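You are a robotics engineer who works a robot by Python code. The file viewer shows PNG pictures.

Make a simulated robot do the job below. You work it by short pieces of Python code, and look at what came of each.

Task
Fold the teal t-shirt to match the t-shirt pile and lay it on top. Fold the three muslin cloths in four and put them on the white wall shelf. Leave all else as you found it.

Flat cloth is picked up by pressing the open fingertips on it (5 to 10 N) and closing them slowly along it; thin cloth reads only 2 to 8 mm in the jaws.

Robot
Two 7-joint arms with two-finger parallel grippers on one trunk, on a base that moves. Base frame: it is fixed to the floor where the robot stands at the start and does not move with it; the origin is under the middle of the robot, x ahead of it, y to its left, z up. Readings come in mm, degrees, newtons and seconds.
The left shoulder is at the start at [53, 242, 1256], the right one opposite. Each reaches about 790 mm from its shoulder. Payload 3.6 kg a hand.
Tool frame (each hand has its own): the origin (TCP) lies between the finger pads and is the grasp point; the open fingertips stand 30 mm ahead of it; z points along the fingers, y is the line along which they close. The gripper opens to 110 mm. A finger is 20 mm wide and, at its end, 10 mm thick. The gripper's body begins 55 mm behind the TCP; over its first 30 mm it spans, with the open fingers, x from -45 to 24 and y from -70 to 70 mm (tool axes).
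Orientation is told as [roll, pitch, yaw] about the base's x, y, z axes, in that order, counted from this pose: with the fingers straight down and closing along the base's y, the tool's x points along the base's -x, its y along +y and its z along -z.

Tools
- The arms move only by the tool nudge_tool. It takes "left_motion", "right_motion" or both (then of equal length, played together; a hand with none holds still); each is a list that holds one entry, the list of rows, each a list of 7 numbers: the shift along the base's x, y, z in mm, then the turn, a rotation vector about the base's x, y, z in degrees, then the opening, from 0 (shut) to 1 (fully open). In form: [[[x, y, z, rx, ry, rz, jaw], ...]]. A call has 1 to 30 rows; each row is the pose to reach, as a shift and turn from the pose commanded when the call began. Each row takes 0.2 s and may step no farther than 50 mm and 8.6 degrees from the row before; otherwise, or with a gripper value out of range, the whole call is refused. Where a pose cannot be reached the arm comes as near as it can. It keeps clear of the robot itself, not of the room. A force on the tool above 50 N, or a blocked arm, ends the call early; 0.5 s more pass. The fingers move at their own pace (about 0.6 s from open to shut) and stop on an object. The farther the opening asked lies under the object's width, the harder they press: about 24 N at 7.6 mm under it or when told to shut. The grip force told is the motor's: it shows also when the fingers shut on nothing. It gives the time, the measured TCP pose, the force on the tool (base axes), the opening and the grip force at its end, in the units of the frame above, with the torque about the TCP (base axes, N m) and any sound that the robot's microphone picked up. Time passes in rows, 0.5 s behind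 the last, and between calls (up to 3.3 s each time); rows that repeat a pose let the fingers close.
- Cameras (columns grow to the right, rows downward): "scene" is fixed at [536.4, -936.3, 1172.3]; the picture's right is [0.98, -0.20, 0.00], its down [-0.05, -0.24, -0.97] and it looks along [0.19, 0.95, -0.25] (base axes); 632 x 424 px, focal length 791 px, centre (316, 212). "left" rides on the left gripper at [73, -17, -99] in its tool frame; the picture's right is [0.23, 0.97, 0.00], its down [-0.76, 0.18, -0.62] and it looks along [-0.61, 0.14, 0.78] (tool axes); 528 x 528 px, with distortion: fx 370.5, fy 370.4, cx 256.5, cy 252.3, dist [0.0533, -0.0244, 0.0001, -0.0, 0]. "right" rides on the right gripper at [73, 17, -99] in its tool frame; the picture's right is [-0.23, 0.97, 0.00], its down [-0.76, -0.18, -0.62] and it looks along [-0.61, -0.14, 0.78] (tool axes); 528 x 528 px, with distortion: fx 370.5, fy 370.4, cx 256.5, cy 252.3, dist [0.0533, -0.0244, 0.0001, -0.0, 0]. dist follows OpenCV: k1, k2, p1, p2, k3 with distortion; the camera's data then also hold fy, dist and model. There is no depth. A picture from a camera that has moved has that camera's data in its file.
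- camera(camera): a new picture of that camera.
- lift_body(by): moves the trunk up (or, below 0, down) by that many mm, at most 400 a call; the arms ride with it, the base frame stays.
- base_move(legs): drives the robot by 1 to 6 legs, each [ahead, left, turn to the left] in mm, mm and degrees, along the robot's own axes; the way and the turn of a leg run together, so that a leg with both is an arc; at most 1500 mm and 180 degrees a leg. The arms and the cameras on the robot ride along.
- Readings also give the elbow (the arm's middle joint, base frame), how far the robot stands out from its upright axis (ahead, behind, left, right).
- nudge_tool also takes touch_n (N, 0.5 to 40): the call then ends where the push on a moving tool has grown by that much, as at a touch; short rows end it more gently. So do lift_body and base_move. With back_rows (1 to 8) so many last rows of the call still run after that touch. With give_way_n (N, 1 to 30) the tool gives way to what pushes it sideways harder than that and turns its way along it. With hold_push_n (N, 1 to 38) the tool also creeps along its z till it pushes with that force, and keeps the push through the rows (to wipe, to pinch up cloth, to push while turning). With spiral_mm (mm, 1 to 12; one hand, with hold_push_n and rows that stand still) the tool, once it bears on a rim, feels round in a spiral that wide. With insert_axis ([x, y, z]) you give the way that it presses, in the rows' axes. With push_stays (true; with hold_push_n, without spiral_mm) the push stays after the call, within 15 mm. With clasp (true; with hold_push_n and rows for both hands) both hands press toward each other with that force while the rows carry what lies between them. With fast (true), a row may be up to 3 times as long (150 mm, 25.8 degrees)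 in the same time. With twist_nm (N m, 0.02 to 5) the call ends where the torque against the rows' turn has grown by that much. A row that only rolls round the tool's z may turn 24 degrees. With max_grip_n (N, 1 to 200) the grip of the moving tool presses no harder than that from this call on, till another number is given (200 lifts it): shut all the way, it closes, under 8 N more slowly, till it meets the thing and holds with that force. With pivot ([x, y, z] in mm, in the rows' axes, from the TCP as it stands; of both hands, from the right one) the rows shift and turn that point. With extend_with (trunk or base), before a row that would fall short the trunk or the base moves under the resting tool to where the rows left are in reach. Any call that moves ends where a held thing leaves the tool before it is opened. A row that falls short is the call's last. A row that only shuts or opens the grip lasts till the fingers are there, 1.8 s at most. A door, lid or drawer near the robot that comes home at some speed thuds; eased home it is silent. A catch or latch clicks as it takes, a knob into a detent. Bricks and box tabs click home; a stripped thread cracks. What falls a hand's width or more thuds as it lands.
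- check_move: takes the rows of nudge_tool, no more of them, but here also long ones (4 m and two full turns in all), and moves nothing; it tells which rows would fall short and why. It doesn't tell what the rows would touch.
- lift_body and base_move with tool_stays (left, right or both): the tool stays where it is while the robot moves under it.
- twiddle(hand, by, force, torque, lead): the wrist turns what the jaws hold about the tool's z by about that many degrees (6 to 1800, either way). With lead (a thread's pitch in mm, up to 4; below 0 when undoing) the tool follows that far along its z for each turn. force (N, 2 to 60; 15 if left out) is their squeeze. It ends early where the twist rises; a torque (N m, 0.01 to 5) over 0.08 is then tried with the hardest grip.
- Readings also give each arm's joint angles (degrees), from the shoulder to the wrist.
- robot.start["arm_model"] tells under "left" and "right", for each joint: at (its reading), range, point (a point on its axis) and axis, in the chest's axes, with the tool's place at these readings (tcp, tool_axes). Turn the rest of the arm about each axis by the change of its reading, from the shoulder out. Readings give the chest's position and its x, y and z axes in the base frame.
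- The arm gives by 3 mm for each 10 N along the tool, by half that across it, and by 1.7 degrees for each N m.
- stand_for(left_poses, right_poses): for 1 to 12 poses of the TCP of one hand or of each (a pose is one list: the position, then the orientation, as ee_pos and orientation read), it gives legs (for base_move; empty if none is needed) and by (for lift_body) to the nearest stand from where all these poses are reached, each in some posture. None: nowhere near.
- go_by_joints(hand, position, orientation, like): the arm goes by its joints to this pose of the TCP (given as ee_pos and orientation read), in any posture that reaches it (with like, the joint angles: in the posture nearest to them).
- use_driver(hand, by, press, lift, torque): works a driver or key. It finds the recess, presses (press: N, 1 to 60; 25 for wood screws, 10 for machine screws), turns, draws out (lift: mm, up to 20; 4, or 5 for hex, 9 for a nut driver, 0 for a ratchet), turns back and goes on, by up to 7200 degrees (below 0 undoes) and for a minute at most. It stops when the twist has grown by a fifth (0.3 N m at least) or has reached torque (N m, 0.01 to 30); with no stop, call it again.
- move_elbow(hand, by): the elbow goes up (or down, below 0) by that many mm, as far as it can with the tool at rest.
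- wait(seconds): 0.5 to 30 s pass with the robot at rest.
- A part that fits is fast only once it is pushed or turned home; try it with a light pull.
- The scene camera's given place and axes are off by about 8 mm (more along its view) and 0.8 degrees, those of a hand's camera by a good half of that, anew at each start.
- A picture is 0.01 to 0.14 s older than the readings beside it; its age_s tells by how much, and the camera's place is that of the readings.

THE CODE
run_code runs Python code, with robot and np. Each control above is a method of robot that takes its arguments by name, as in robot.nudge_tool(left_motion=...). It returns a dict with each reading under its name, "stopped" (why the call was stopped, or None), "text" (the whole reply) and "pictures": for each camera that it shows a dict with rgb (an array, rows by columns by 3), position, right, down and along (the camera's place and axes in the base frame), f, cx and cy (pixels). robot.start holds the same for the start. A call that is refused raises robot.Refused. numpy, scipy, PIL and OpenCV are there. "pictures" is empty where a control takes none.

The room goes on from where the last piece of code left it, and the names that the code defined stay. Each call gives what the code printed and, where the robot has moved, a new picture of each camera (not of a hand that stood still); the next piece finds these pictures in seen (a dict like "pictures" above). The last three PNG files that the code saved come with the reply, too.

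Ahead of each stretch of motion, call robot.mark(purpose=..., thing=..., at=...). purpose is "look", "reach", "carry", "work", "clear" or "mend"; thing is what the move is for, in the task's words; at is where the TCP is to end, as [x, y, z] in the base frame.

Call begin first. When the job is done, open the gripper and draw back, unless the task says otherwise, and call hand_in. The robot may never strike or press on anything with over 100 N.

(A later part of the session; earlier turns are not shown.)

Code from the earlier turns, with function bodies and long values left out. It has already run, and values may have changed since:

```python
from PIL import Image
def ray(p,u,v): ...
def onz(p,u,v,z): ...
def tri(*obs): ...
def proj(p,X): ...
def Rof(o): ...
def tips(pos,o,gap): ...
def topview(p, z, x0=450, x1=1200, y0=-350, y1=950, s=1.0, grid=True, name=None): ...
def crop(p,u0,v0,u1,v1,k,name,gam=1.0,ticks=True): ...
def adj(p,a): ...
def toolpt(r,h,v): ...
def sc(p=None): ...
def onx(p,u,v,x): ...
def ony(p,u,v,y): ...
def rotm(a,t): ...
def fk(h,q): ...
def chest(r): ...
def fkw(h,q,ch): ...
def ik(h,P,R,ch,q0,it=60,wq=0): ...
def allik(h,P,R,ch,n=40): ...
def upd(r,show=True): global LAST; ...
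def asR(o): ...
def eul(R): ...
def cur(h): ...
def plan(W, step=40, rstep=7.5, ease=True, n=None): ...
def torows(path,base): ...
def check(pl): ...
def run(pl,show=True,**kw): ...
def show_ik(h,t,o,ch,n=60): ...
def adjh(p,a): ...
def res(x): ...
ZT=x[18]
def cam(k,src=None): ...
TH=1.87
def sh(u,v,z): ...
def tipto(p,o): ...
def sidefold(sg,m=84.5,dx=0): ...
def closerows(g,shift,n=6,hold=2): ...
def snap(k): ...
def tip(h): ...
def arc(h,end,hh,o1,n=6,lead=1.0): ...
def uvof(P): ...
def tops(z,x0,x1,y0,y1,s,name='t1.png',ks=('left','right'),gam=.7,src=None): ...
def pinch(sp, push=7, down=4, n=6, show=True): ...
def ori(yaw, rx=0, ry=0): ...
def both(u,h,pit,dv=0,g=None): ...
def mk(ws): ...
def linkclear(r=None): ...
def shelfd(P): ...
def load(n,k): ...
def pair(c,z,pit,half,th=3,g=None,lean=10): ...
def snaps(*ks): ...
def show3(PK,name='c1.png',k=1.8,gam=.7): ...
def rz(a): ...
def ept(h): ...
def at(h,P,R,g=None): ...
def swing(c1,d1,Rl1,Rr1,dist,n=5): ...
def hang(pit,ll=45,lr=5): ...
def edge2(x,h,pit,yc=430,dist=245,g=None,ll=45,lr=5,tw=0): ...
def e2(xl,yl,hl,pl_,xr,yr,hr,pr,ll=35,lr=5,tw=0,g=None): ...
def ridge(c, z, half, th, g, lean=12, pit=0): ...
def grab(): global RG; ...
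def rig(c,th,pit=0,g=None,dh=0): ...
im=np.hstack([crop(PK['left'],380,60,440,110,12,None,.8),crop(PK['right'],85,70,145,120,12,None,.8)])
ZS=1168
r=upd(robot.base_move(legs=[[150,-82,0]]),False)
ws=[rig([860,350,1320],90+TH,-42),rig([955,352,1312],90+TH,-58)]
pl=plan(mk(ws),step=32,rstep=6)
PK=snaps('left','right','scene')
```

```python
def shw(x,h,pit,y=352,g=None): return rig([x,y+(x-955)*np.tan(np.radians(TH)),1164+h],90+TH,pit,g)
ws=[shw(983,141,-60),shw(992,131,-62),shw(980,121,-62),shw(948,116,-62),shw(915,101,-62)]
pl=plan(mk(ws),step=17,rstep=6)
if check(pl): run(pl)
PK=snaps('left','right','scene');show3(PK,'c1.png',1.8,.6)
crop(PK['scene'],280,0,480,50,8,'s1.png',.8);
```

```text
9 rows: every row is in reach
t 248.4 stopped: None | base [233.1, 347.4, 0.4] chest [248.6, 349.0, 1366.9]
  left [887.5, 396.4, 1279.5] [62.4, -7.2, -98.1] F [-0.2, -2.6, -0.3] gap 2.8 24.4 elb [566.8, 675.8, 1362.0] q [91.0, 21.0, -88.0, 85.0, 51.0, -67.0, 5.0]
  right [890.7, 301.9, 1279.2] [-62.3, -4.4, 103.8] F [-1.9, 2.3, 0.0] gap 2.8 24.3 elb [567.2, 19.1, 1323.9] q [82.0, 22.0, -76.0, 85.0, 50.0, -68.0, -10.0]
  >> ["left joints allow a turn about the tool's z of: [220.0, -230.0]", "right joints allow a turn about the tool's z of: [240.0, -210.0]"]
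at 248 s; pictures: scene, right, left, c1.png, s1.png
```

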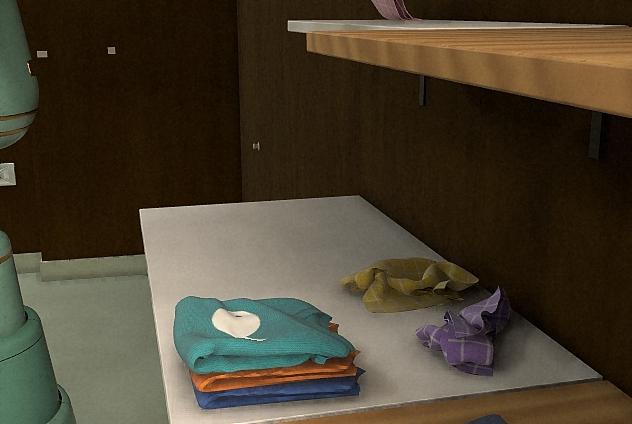

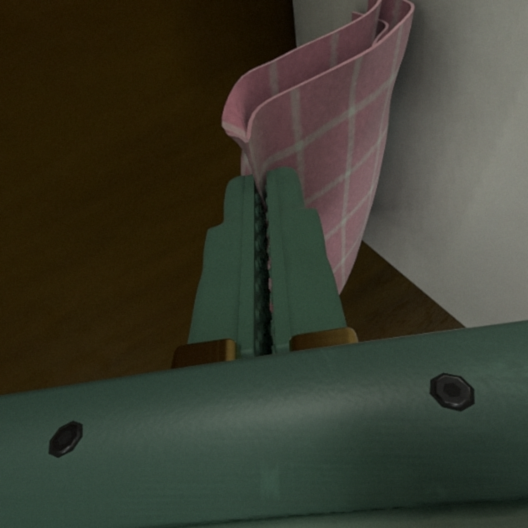

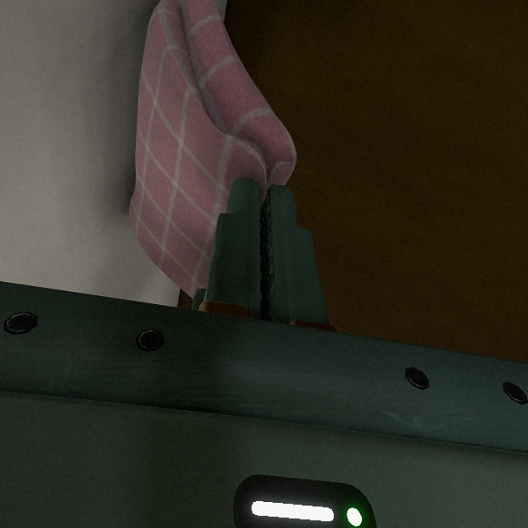

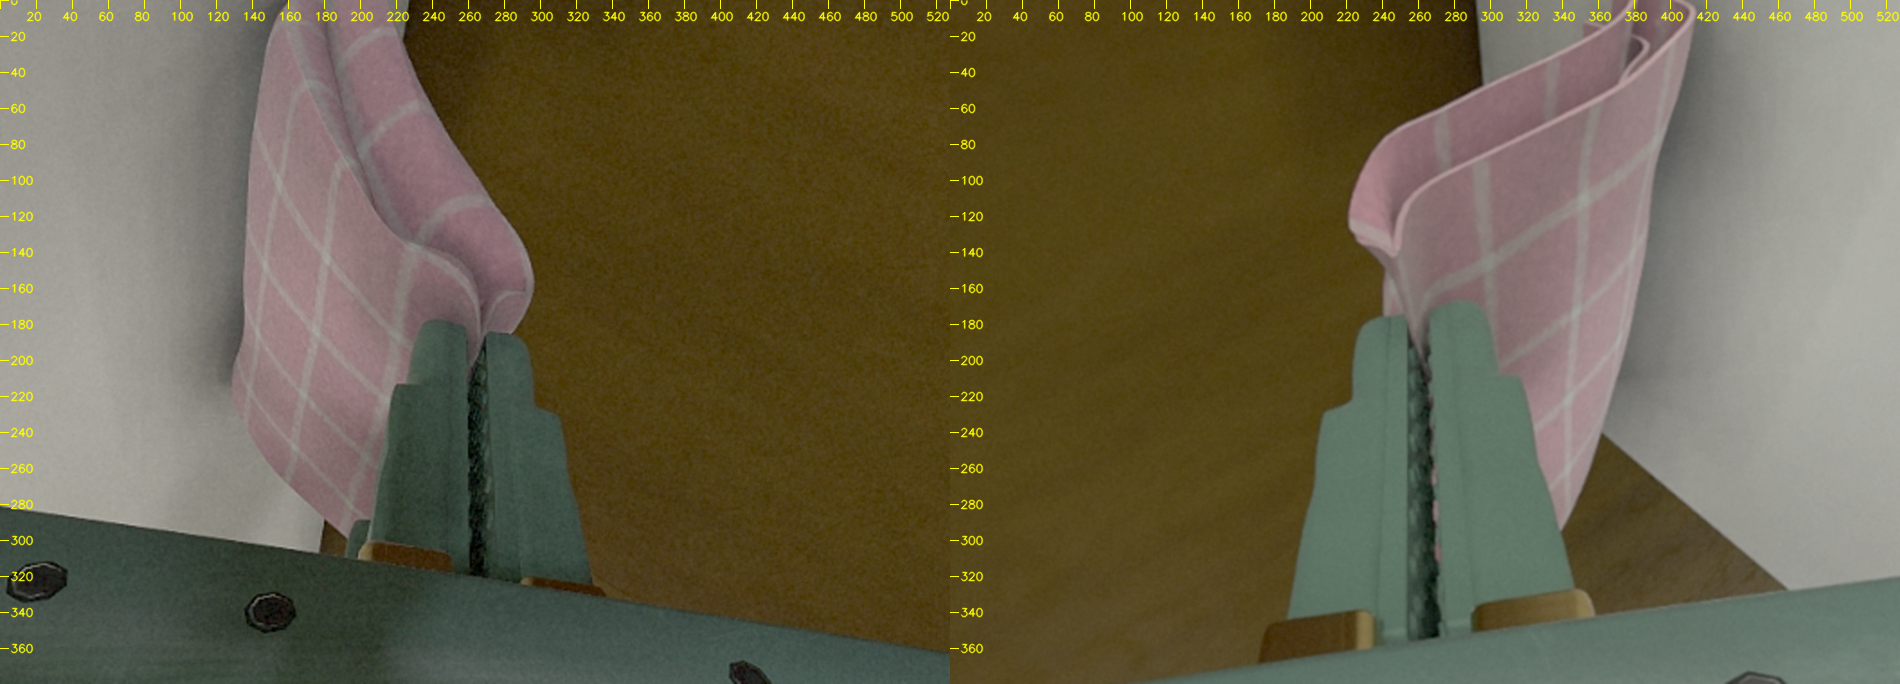

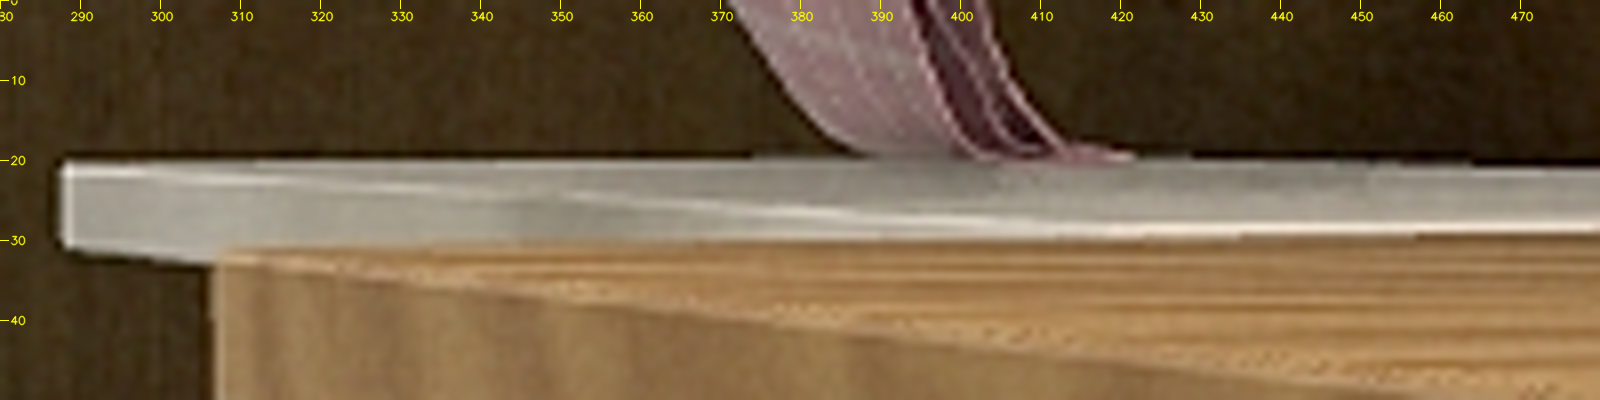

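```python
ws=[shw(886,74,-62),shw(860,42,-59),shw(845,21,-55)]
pl=plan(mk(ws),step=22,rstep=6)
if check(pl): run(pl)
PK=snaps('left','right','scene');show3(PK,'c1.png',1.8,.6)
crop(PK['scene'],280,0,480,50,8,'s1.png',.8);
```

```text
7 rows: every row is in reach
t 250.2 stopped: None | base [233.1, 347.4, 0.4] chest [248.6, 348.5, 1365.8]
  left [819.9, 394.5, 1201.0] [55.9, -8.3, -97.1] F [0.2, -3.5, -0.2] gap 2.8 23.9 elb [557.9, 698.0, 1327.2] q [85.0, 25.0, -91.0, 99.0, 50.0, -76.0, 17.0]
  right [823.0, 299.8, 1202.3] [-55.5, -5.9, 102.8] F [-1.7, 2.8, 0.2] gap 2.8 23.9 elb [549.9, -7.1, 1283.0] q [74.0, 27.0, -77.0, 100.0, 50.0, -77.0, 1.0]
  >> ["left joints allow a turn about the tool's z of: [230.0, -220.0]", "right joints allow a turn about the tool's z of: [220.0, -220.0]"]
at 250 s; pictures: scene, right, left, c1.png, s1.png
```

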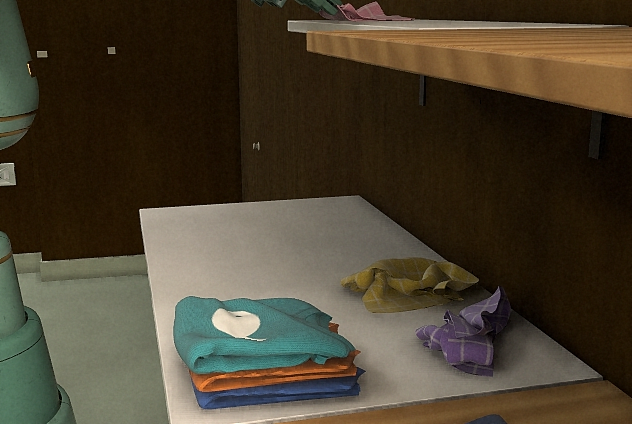

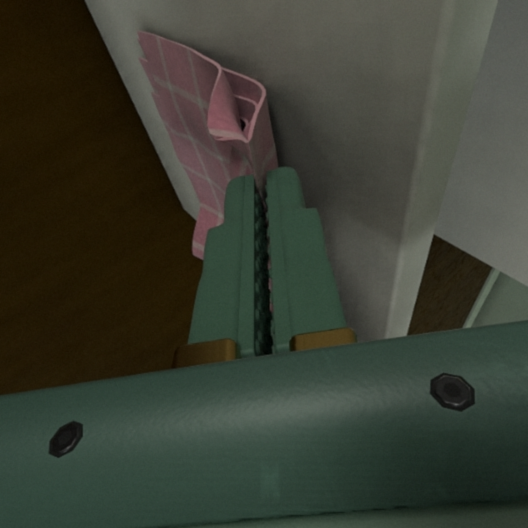

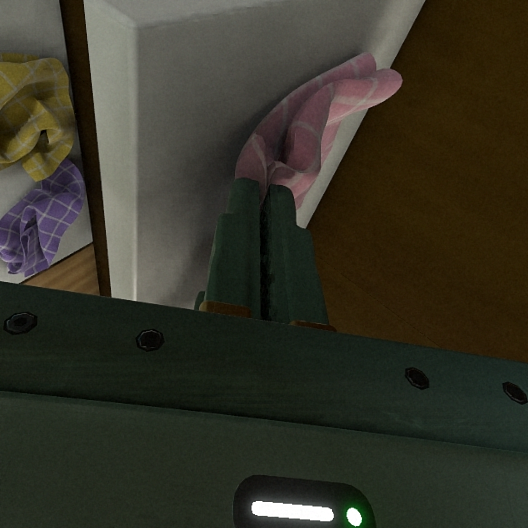

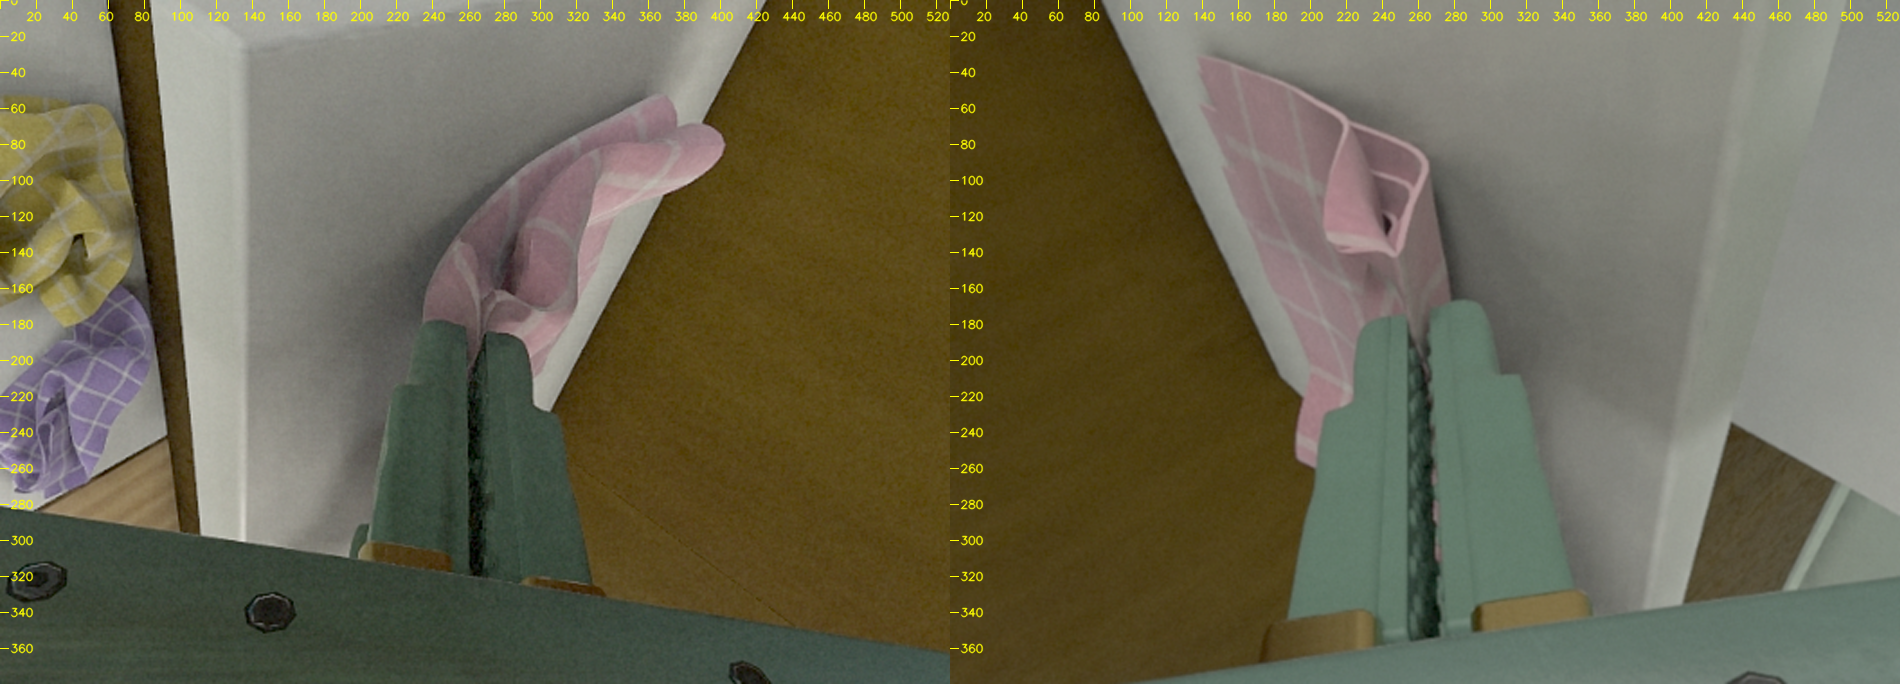

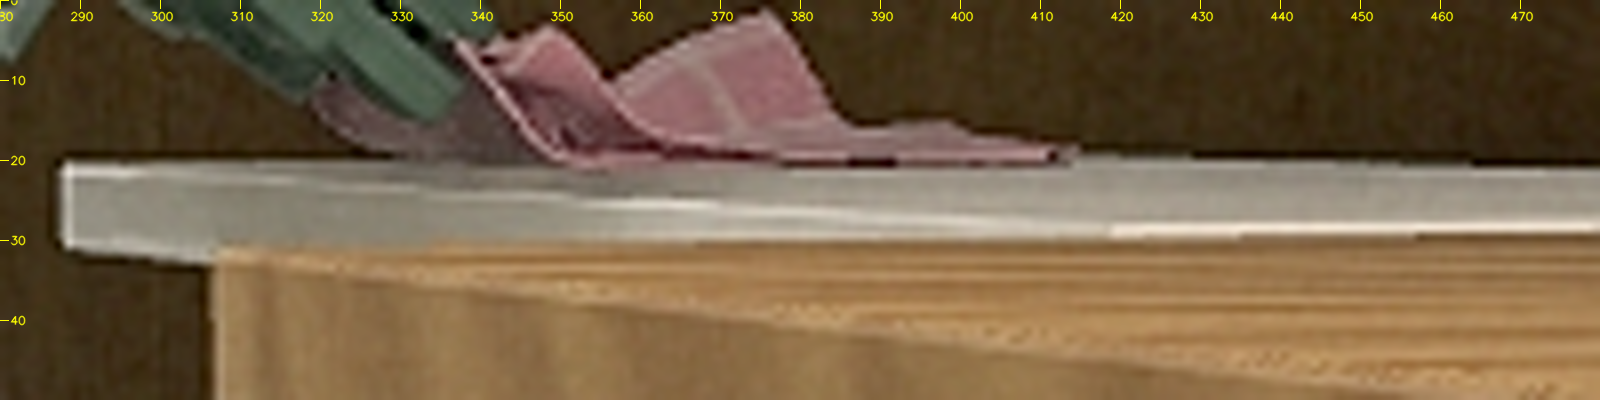

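```python
PKy=dict(PK)
robot.mark(purpose='clear',thing='pink muslin cloth',at=[740,400,1290])
pl=plan(mk([shw(845,21.5,-55,g=18),shw(845,22,-55,g=18)]),n=3,ease=False)
p2=None
run(pl,False)
ws=[shw(832,30,-53,g=20),shw(812,48,-50,g=26),rig([790,347,1275],90+TH,-45,30,dh=25)]
pl=plan(mk(ws),step=20,rstep=6)
if check(pl): run(pl)
PK=snaps('left','right','scene');show3(PK,'c1.png',1.8,.6)
crop(PK['scene'],280,0,480,50,8,'s1.png',.8);
```

```text
8 rows: every row is in reach
t 253.3 stopped: None | base [233.0, 347.4, 0.4] chest [248.7, 348.8, 1365.9]
  left [767.1, 418.2, 1295.7] [45.2, -9.6, -96.0] F [-0.2, 0.3, 0.4] gap 27.8 0.1 elb [546.2, 728.1, 1394.1] q [97.0, 31.0, -85.0, 109.0, 82.0, -90.0, 16.0]
  right [772.1, 273.7, 1296.2] [-45.4, -7.8, 101.8] F [-1.6, -1.2, -0.5] gap 28.5 0.0 elb [549.0, -33.9, 1351.0] q [87.0, 32.0, -72.0, 109.0, 82.0, -95.0, 5.0]
  >> ["left joints allow a turn about the tool's z of: [190.0, -160.0]", "right joints allow a turn about the tool's z of: [170.0, -180.0]"]
at 253 s; pictures: scene, right, left, c1.png, s1.png
```

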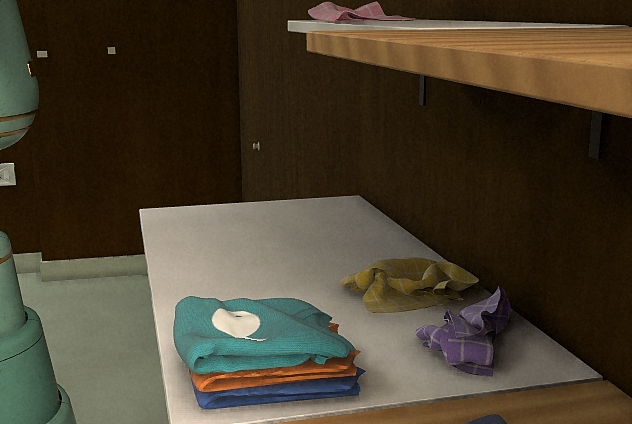

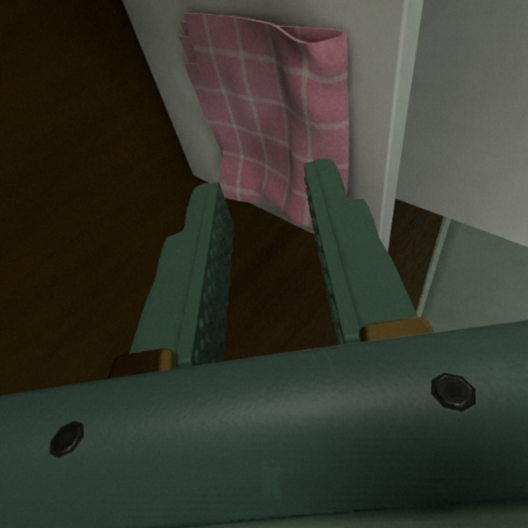

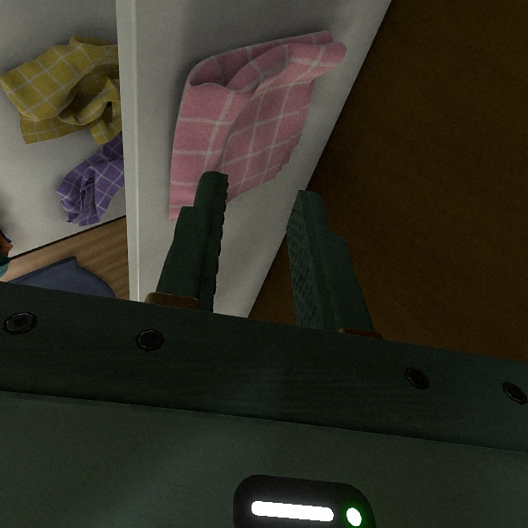

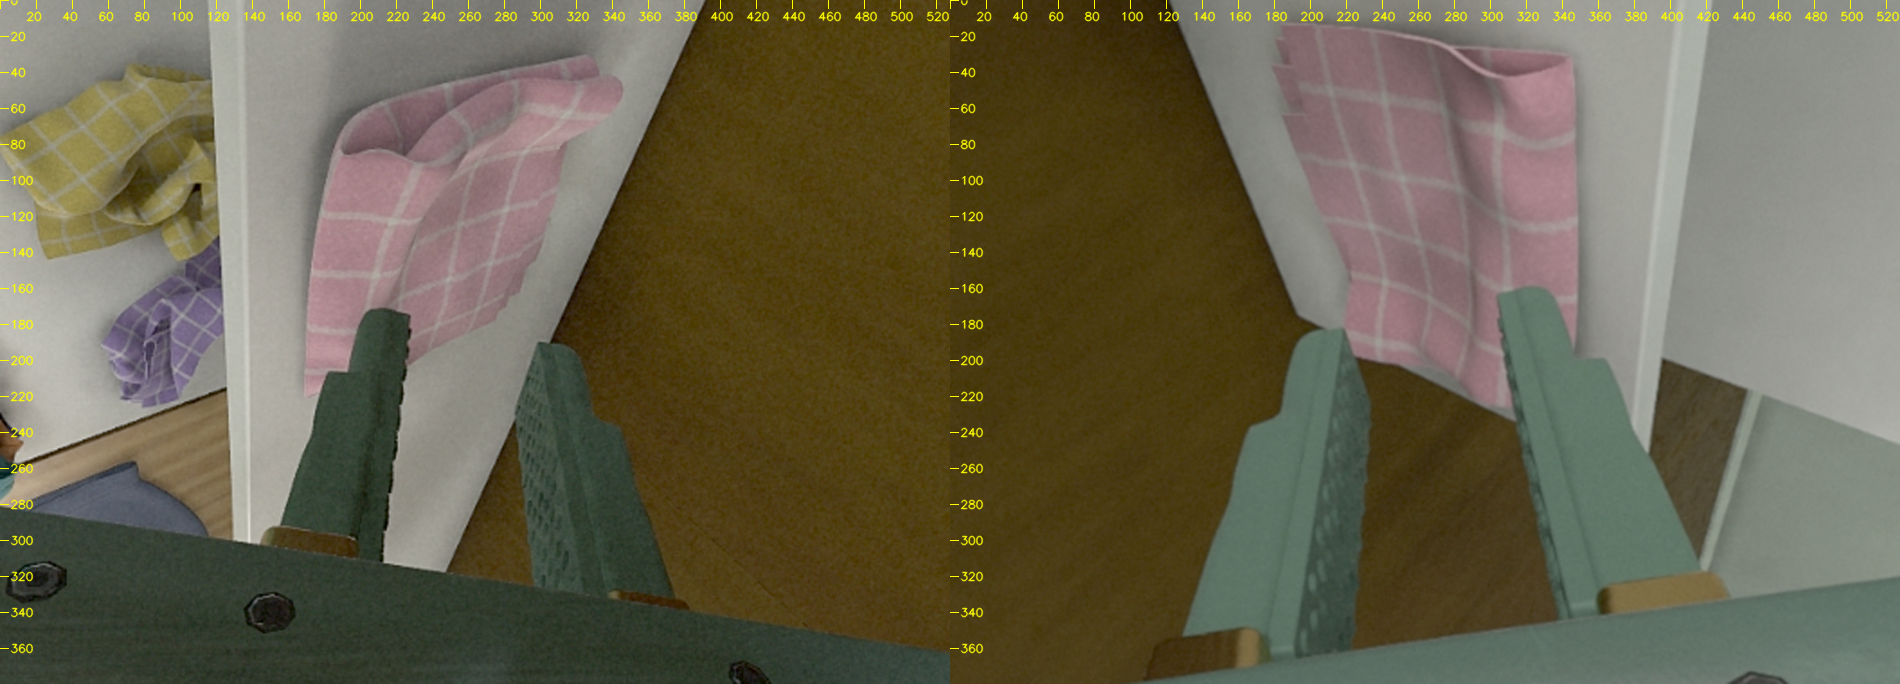

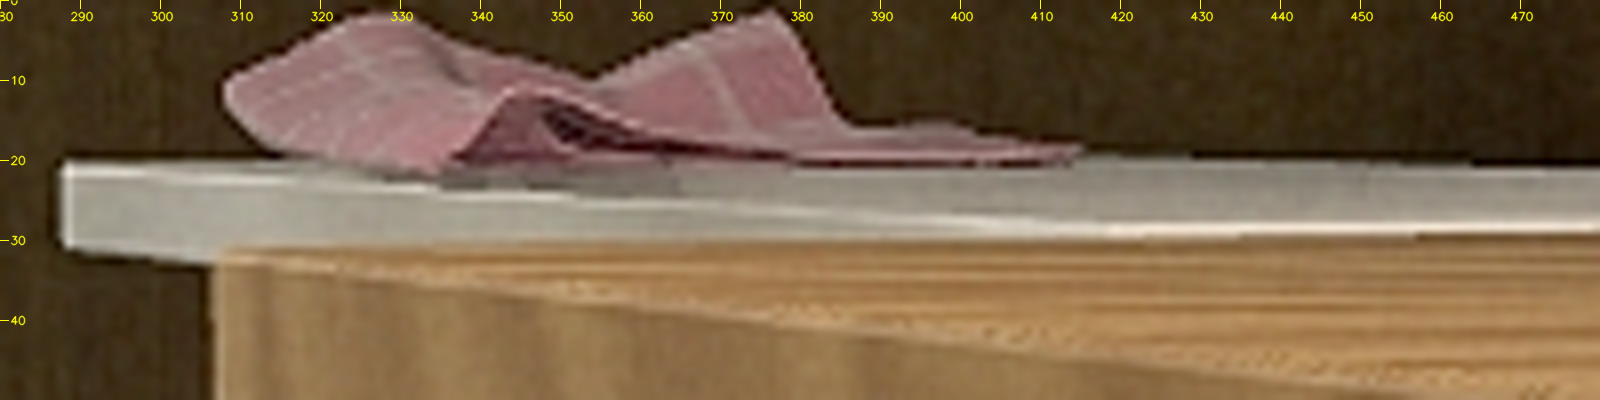

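```python
ims=[topview(PK[k],1170,770,1050,240,500,3.2) for k in('left','right')]
Image.fromarray(((np.hstack(ims)/255.)**.7*255).astype(np.uint8)).save('t1.png')
ims=[topview(P['left'],ZT+8,780,1060,-160,280,2.1) for P in(PK,PKy)]
Image.fromarray(((np.hstack(ims)/255.)**.6*255).astype(np.uint8)).save('t2.png')
crop(PK['scene'],330,245,530,385,8,'s1.png',.7);
PKz=dict(PK)
```

```text
at 253 s; pictures: t1.png, t2.png, s1.png
```

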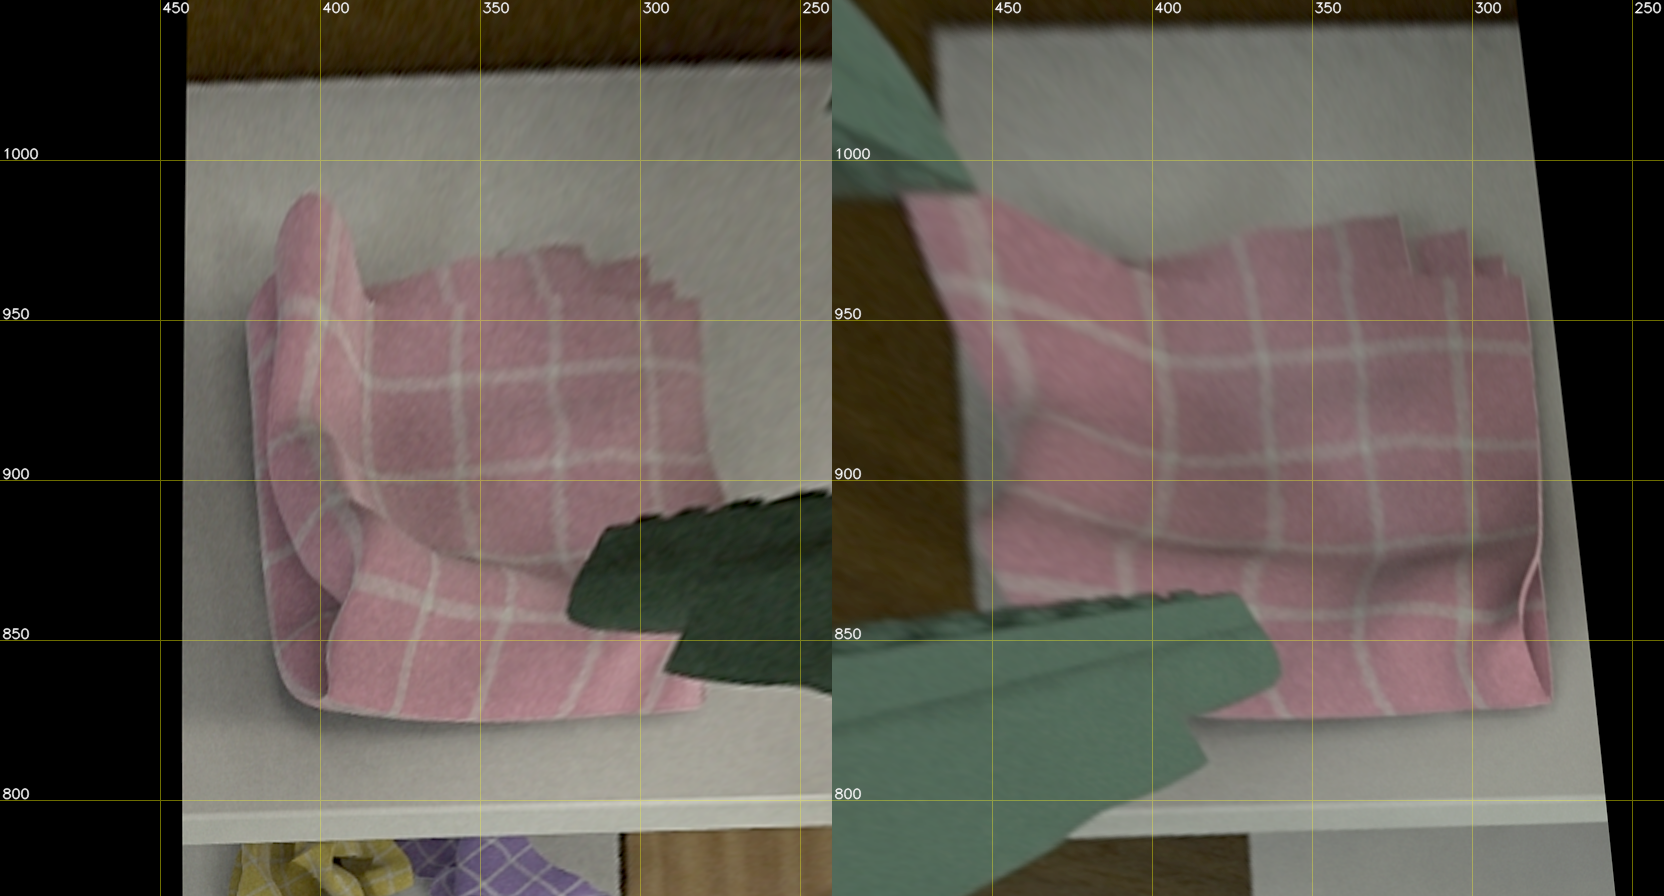

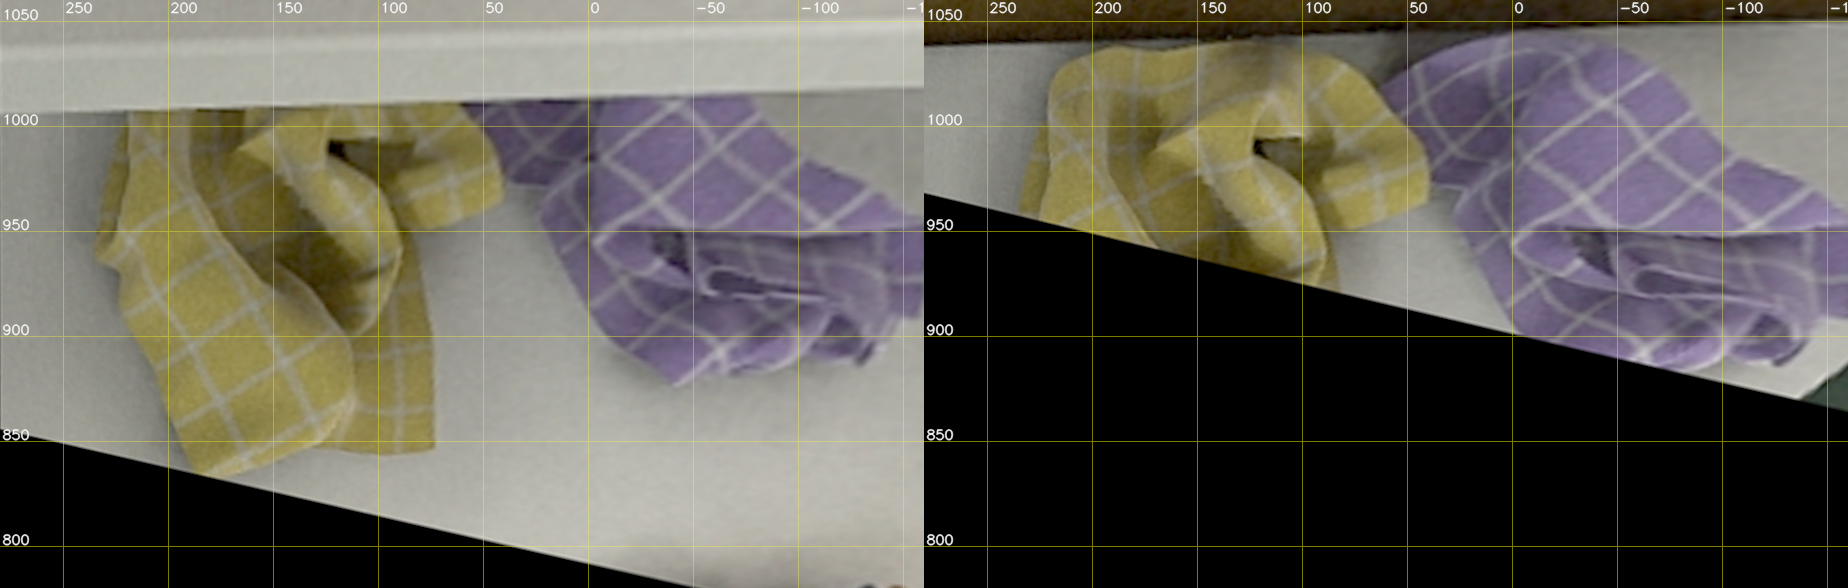

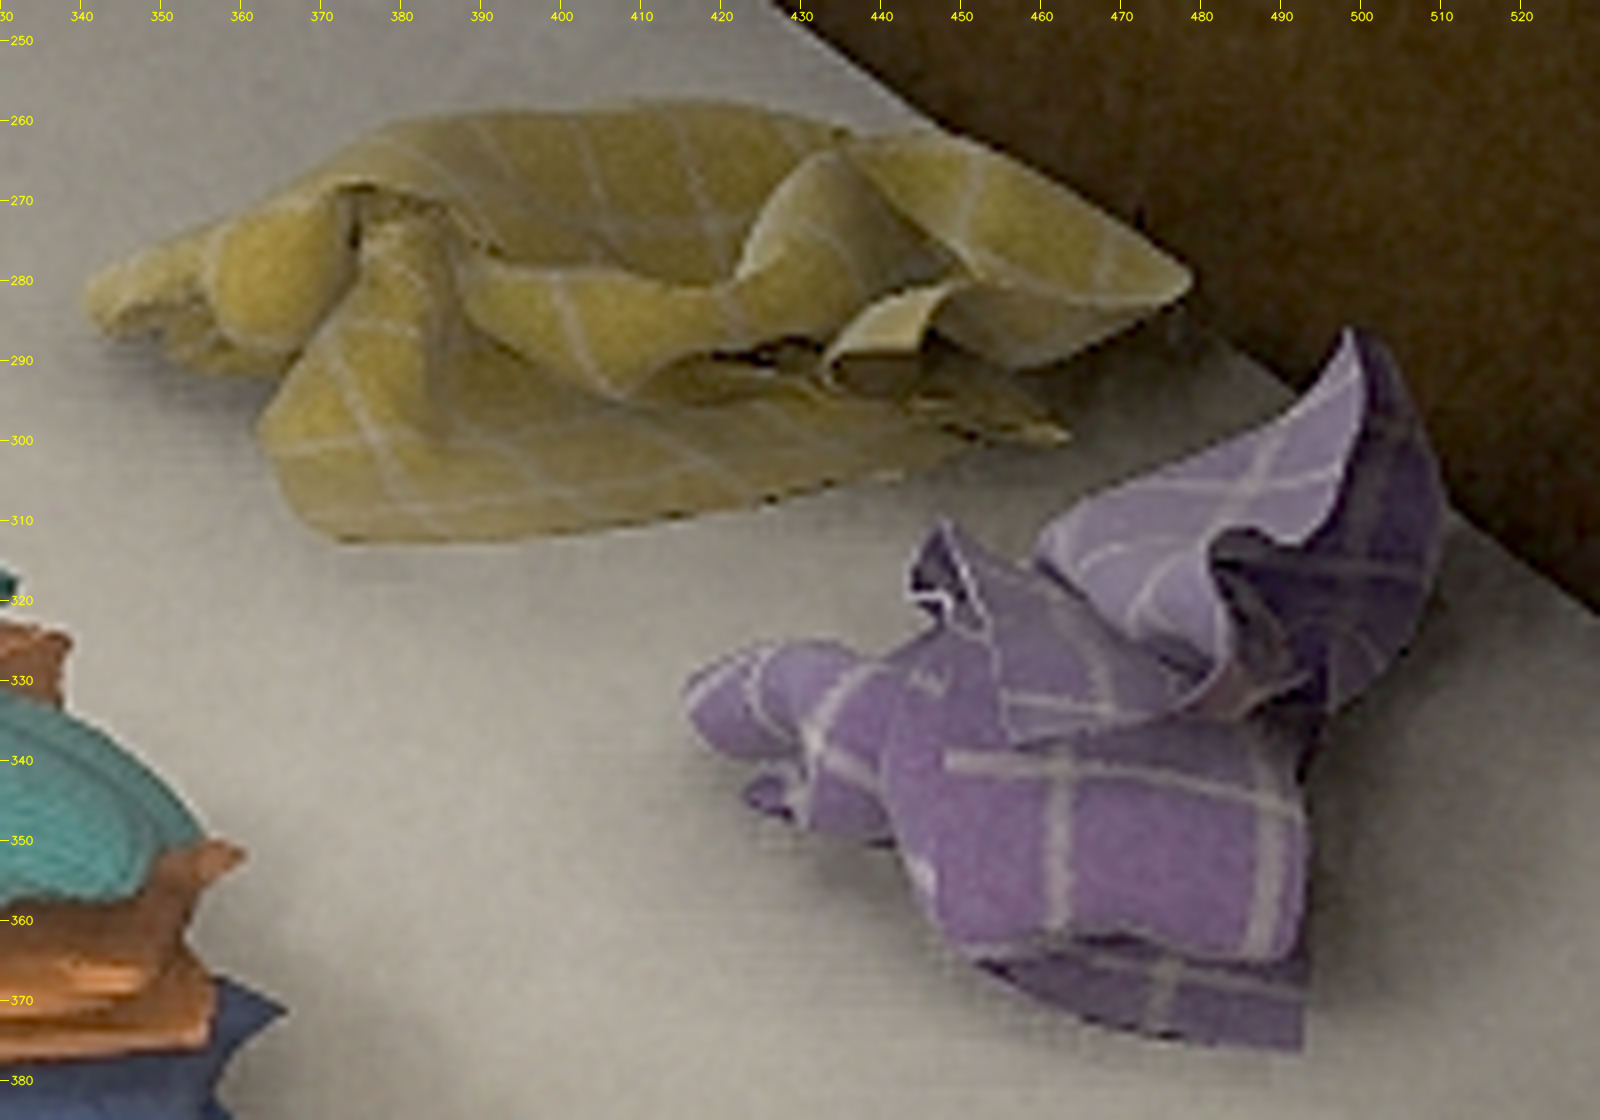

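```python
def avg(k,n=4):
    ps=[snap(k) for _ in range(n)];p=dict(ps[0]);p['rgb']=np.mean([q['rgb'] for q in ps],0).round().astype(np.uint8);return p
PK={k:avg(k) for k in('left','right')}
crop(PK['left'],160,15,360,225,6,'c1.png',.8);crop(PK['right'],165,0,365,235,5.5,'c2.png',.7);
```

```text
at 253 s; pictures: c1.png, c2.png
```

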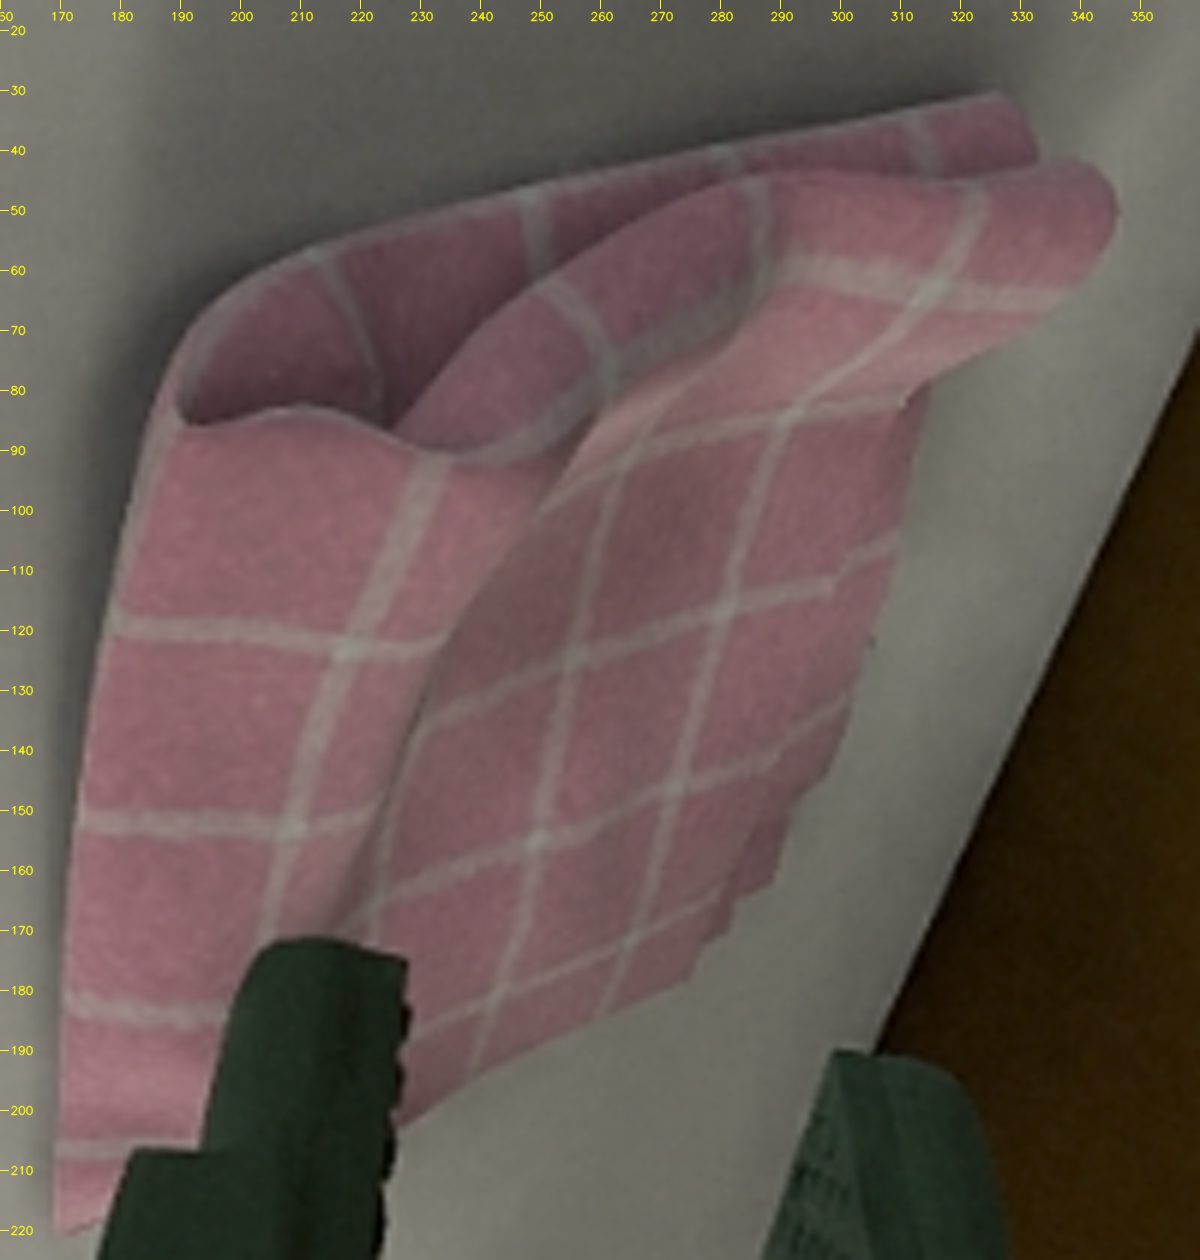

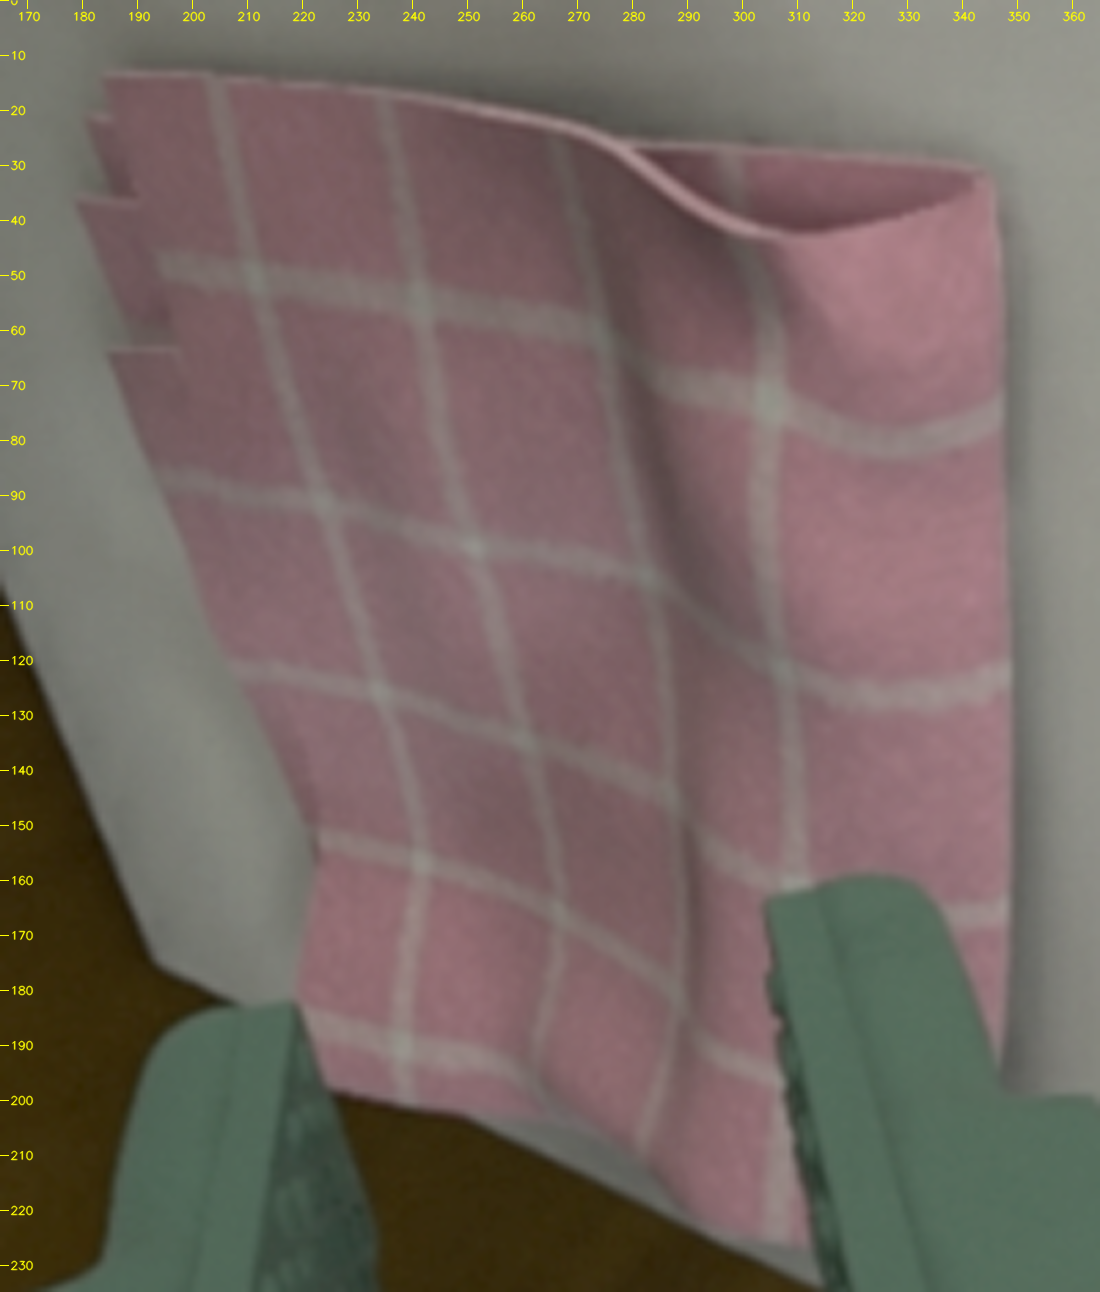

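```python
PK['scene']=avg('scene')
crop(PK['left'],0,25,130,235,5.5,'c1.png',.7)
print(tri((PK['left'],26.5,143.7),(PK['scene'],371.5,312.8)),onz(PK['left'],26.5,143.7,ZT+1).round(),onz(PK['scene'],371.5,312.8,ZT+1).round())
for uv in[(390,313),(410,311),(430,307),(450,302),(464,300),(365,303),(362,299)]: print(uv,onz(PK['scene'],*uv,ZT+1).round())
print('purple',onz(PK['scene'],493,376.5,ZT+1).round(),onz(PK['scene'],493,365,ZT+1).round(),onz(PK['scene'],470,373.5,ZT+1).round(),onz(PK['scene'],453,366,ZT+1).round())
```

```text
(array([844.8,  72.2, 766.7]), [2.8, 2.8]) [848.  69. 764.] [844.  77. 764.]
(390, 313) [869.  71. 764.]
(410, 311) [899.  72. 764.]
(430, 307) [932.  80. 764.]
(450, 302) [968.  93. 764.]
(464, 300) [991.  96. 764.]
(365, 303) [845. 116. 764.]
(362, 299) [845. 133. 764.]
purple [ 926. -147.  764.] [ 939. -118.  764.] [ 903. -134.  764.] [ 891. -110.  764.]
at 253 s; pictures: c1.png
```

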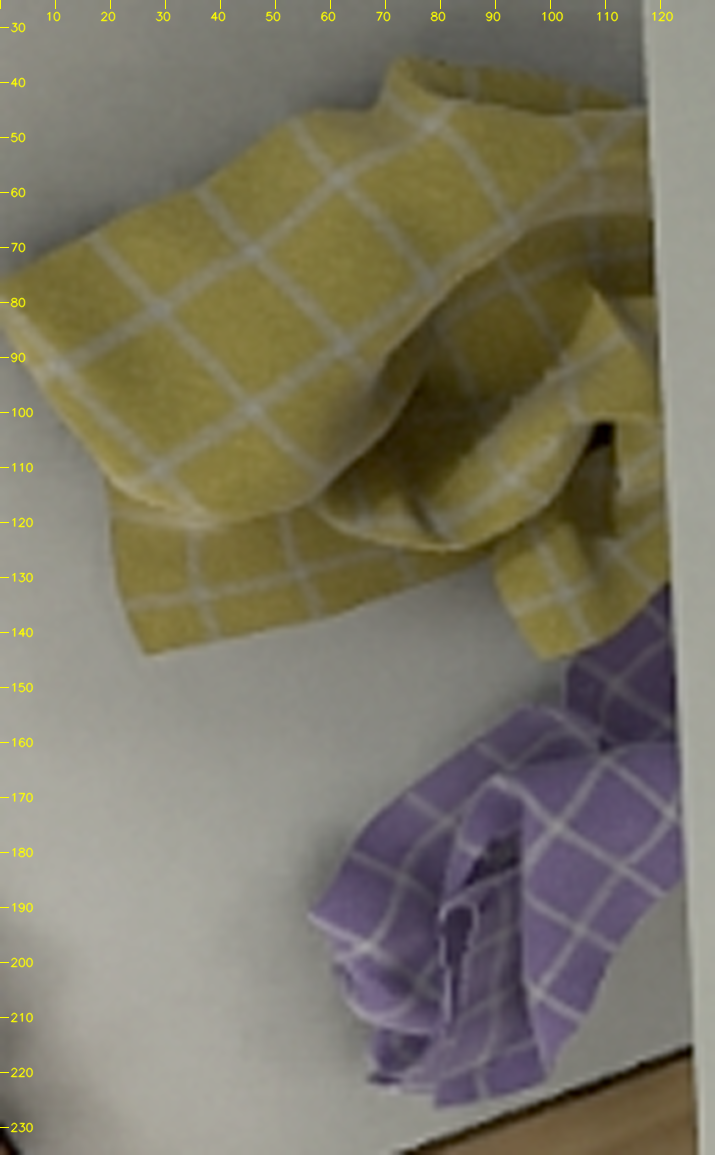

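```python
robot.mark(purpose='reach',thing='yellow muslin cloth',at=[861,82,800])
def tp(p,o,g=None): return (tipto(p,o),o,g)
ws=[(tp([715,480,1270],ori(-90,-22,-25),36),tp([730,210,1272],ori(62,8,-28),28)),(tp([650,570,1255],ori(-90,-38,-5),44),tp([690,130,1255],ori(25,0,-12),28))]
pl=plan(mk(ws))
if check(pl):
    run(pl,False);r=upd(robot.lift_body(by=-310));print(linkclear())
    pl=plan({'right':[tp([790,95,870],ori(6,0,-8),28),tp([858,82,800],ori(0,0,0),28)]})
    check(pl)
```

```text
13 rows: every row is in reach
t 260.9 stopped: None | base [233.0, 347.4, 0.4] chest [338.8, 349.6, 1056.7]
  left [646.7, 588.6, 969.9] [6.5, -37.8, -93.6] F [0.3, -1.0, 1.2] gap 43.8 0.1 elb [433.0, 893.9, 1029.0] q [76.0, 79.0, -41.0, 130.0, 145.0, -90.0, -15.0]
  right [682.6, 130.5, 975.3] [-5.4, -10.9, 25.6] F [-0.5, -0.8, 0.0] gap 28.5 0.1 elb [540.0, -137.1, 1125.9] q [130.0, 57.0, -92.0, 131.0, 136.0, -112.0, 85.0]
{'left': 223, 'right': 98}
8 rows: every row is in reach
at 261 s; pictures: scene, right, left
```

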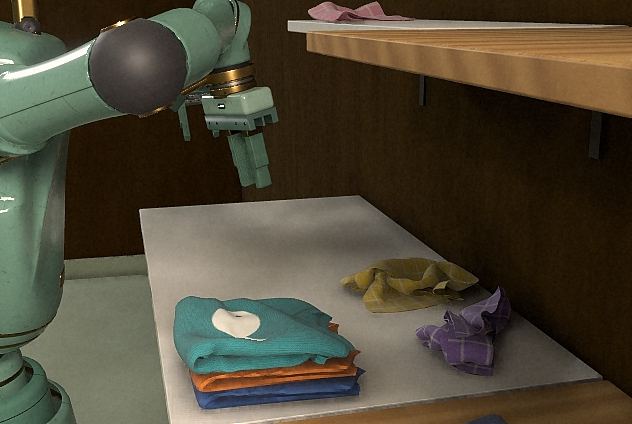

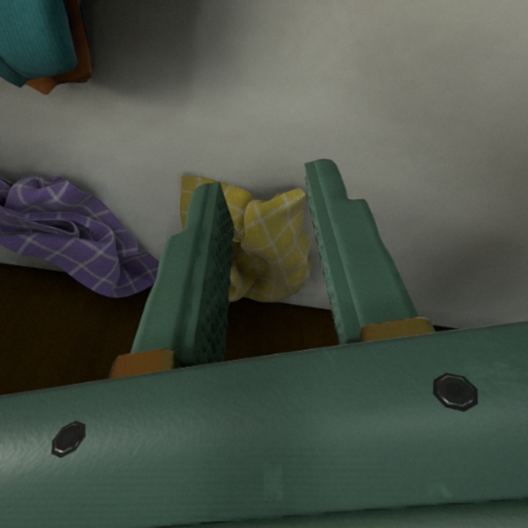

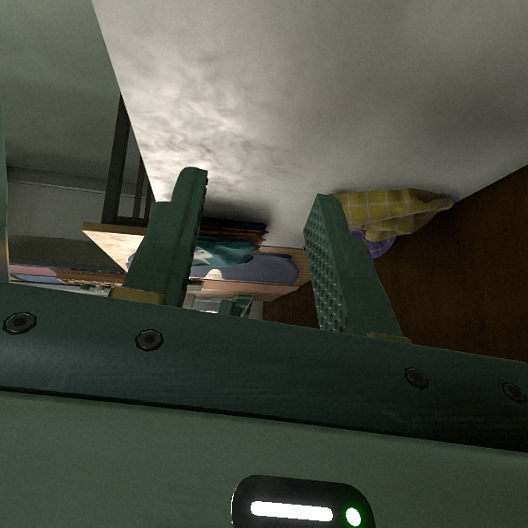

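```python
def wclear(pl,h): 
    W=np.array([p-190*R[:,2] for p,R,g in pl[h]]);return (shelfd(W)-60).round().min()
pl=plan({'right':[tp([762,102,850],ori(10,0,-9),28),tp([835,86,800],ori(2,0,-3),28),tp([860,82.5,778],ori(0,0,0),28)]},step=34)
print(wclear(pl,'right'),onz(cam('right'),181.5,175,ZT+1))
if check(pl): run(pl);print(linkclear())
PK=snaps('right');crop(PK['right'],100,60,420,340,4,'c1.png',.7)
topview(PK['right'],ZT+1,820,920,40,140,8,name='t1.png');print(tip('right'))
```

```text
42.0 [846.20845314  73.21799558 763.81445178]
9 rows: every row is in reach
t 263.8 stopped: None | base [233.1, 347.4, 0.4] chest [339.7, 349.6, 1056.5]
  left [647.8, 589.0, 969.1] [6.3, -37.8, -93.5] F [0.4, -1.3, 0.7] gap 43.8 0.1 elb [433.0, 895.0, 1029.0] q [76.0, 79.0, -41.0, 130.0, 145.0, -90.0, -15.0]
  right [861.2, 81.8, 806.9] [0.5, 0.2, 0.1] F [-0.5, -0.5, 0.4] gap 28.5 0.0 elb [617.0, -71.1, 1035.1] q [104.0, 40.0, -95.0, 78.0, 120.0, -99.0, 68.0]
  >> ["right joints allow a turn about the tool's z of: [110.0, -250.0]"]
{'left': 223, 'right': 83}
[861.09482768  82.0616129  776.90132507]
at 264 s; pictures: scene, right, c1.png, t1.png
```

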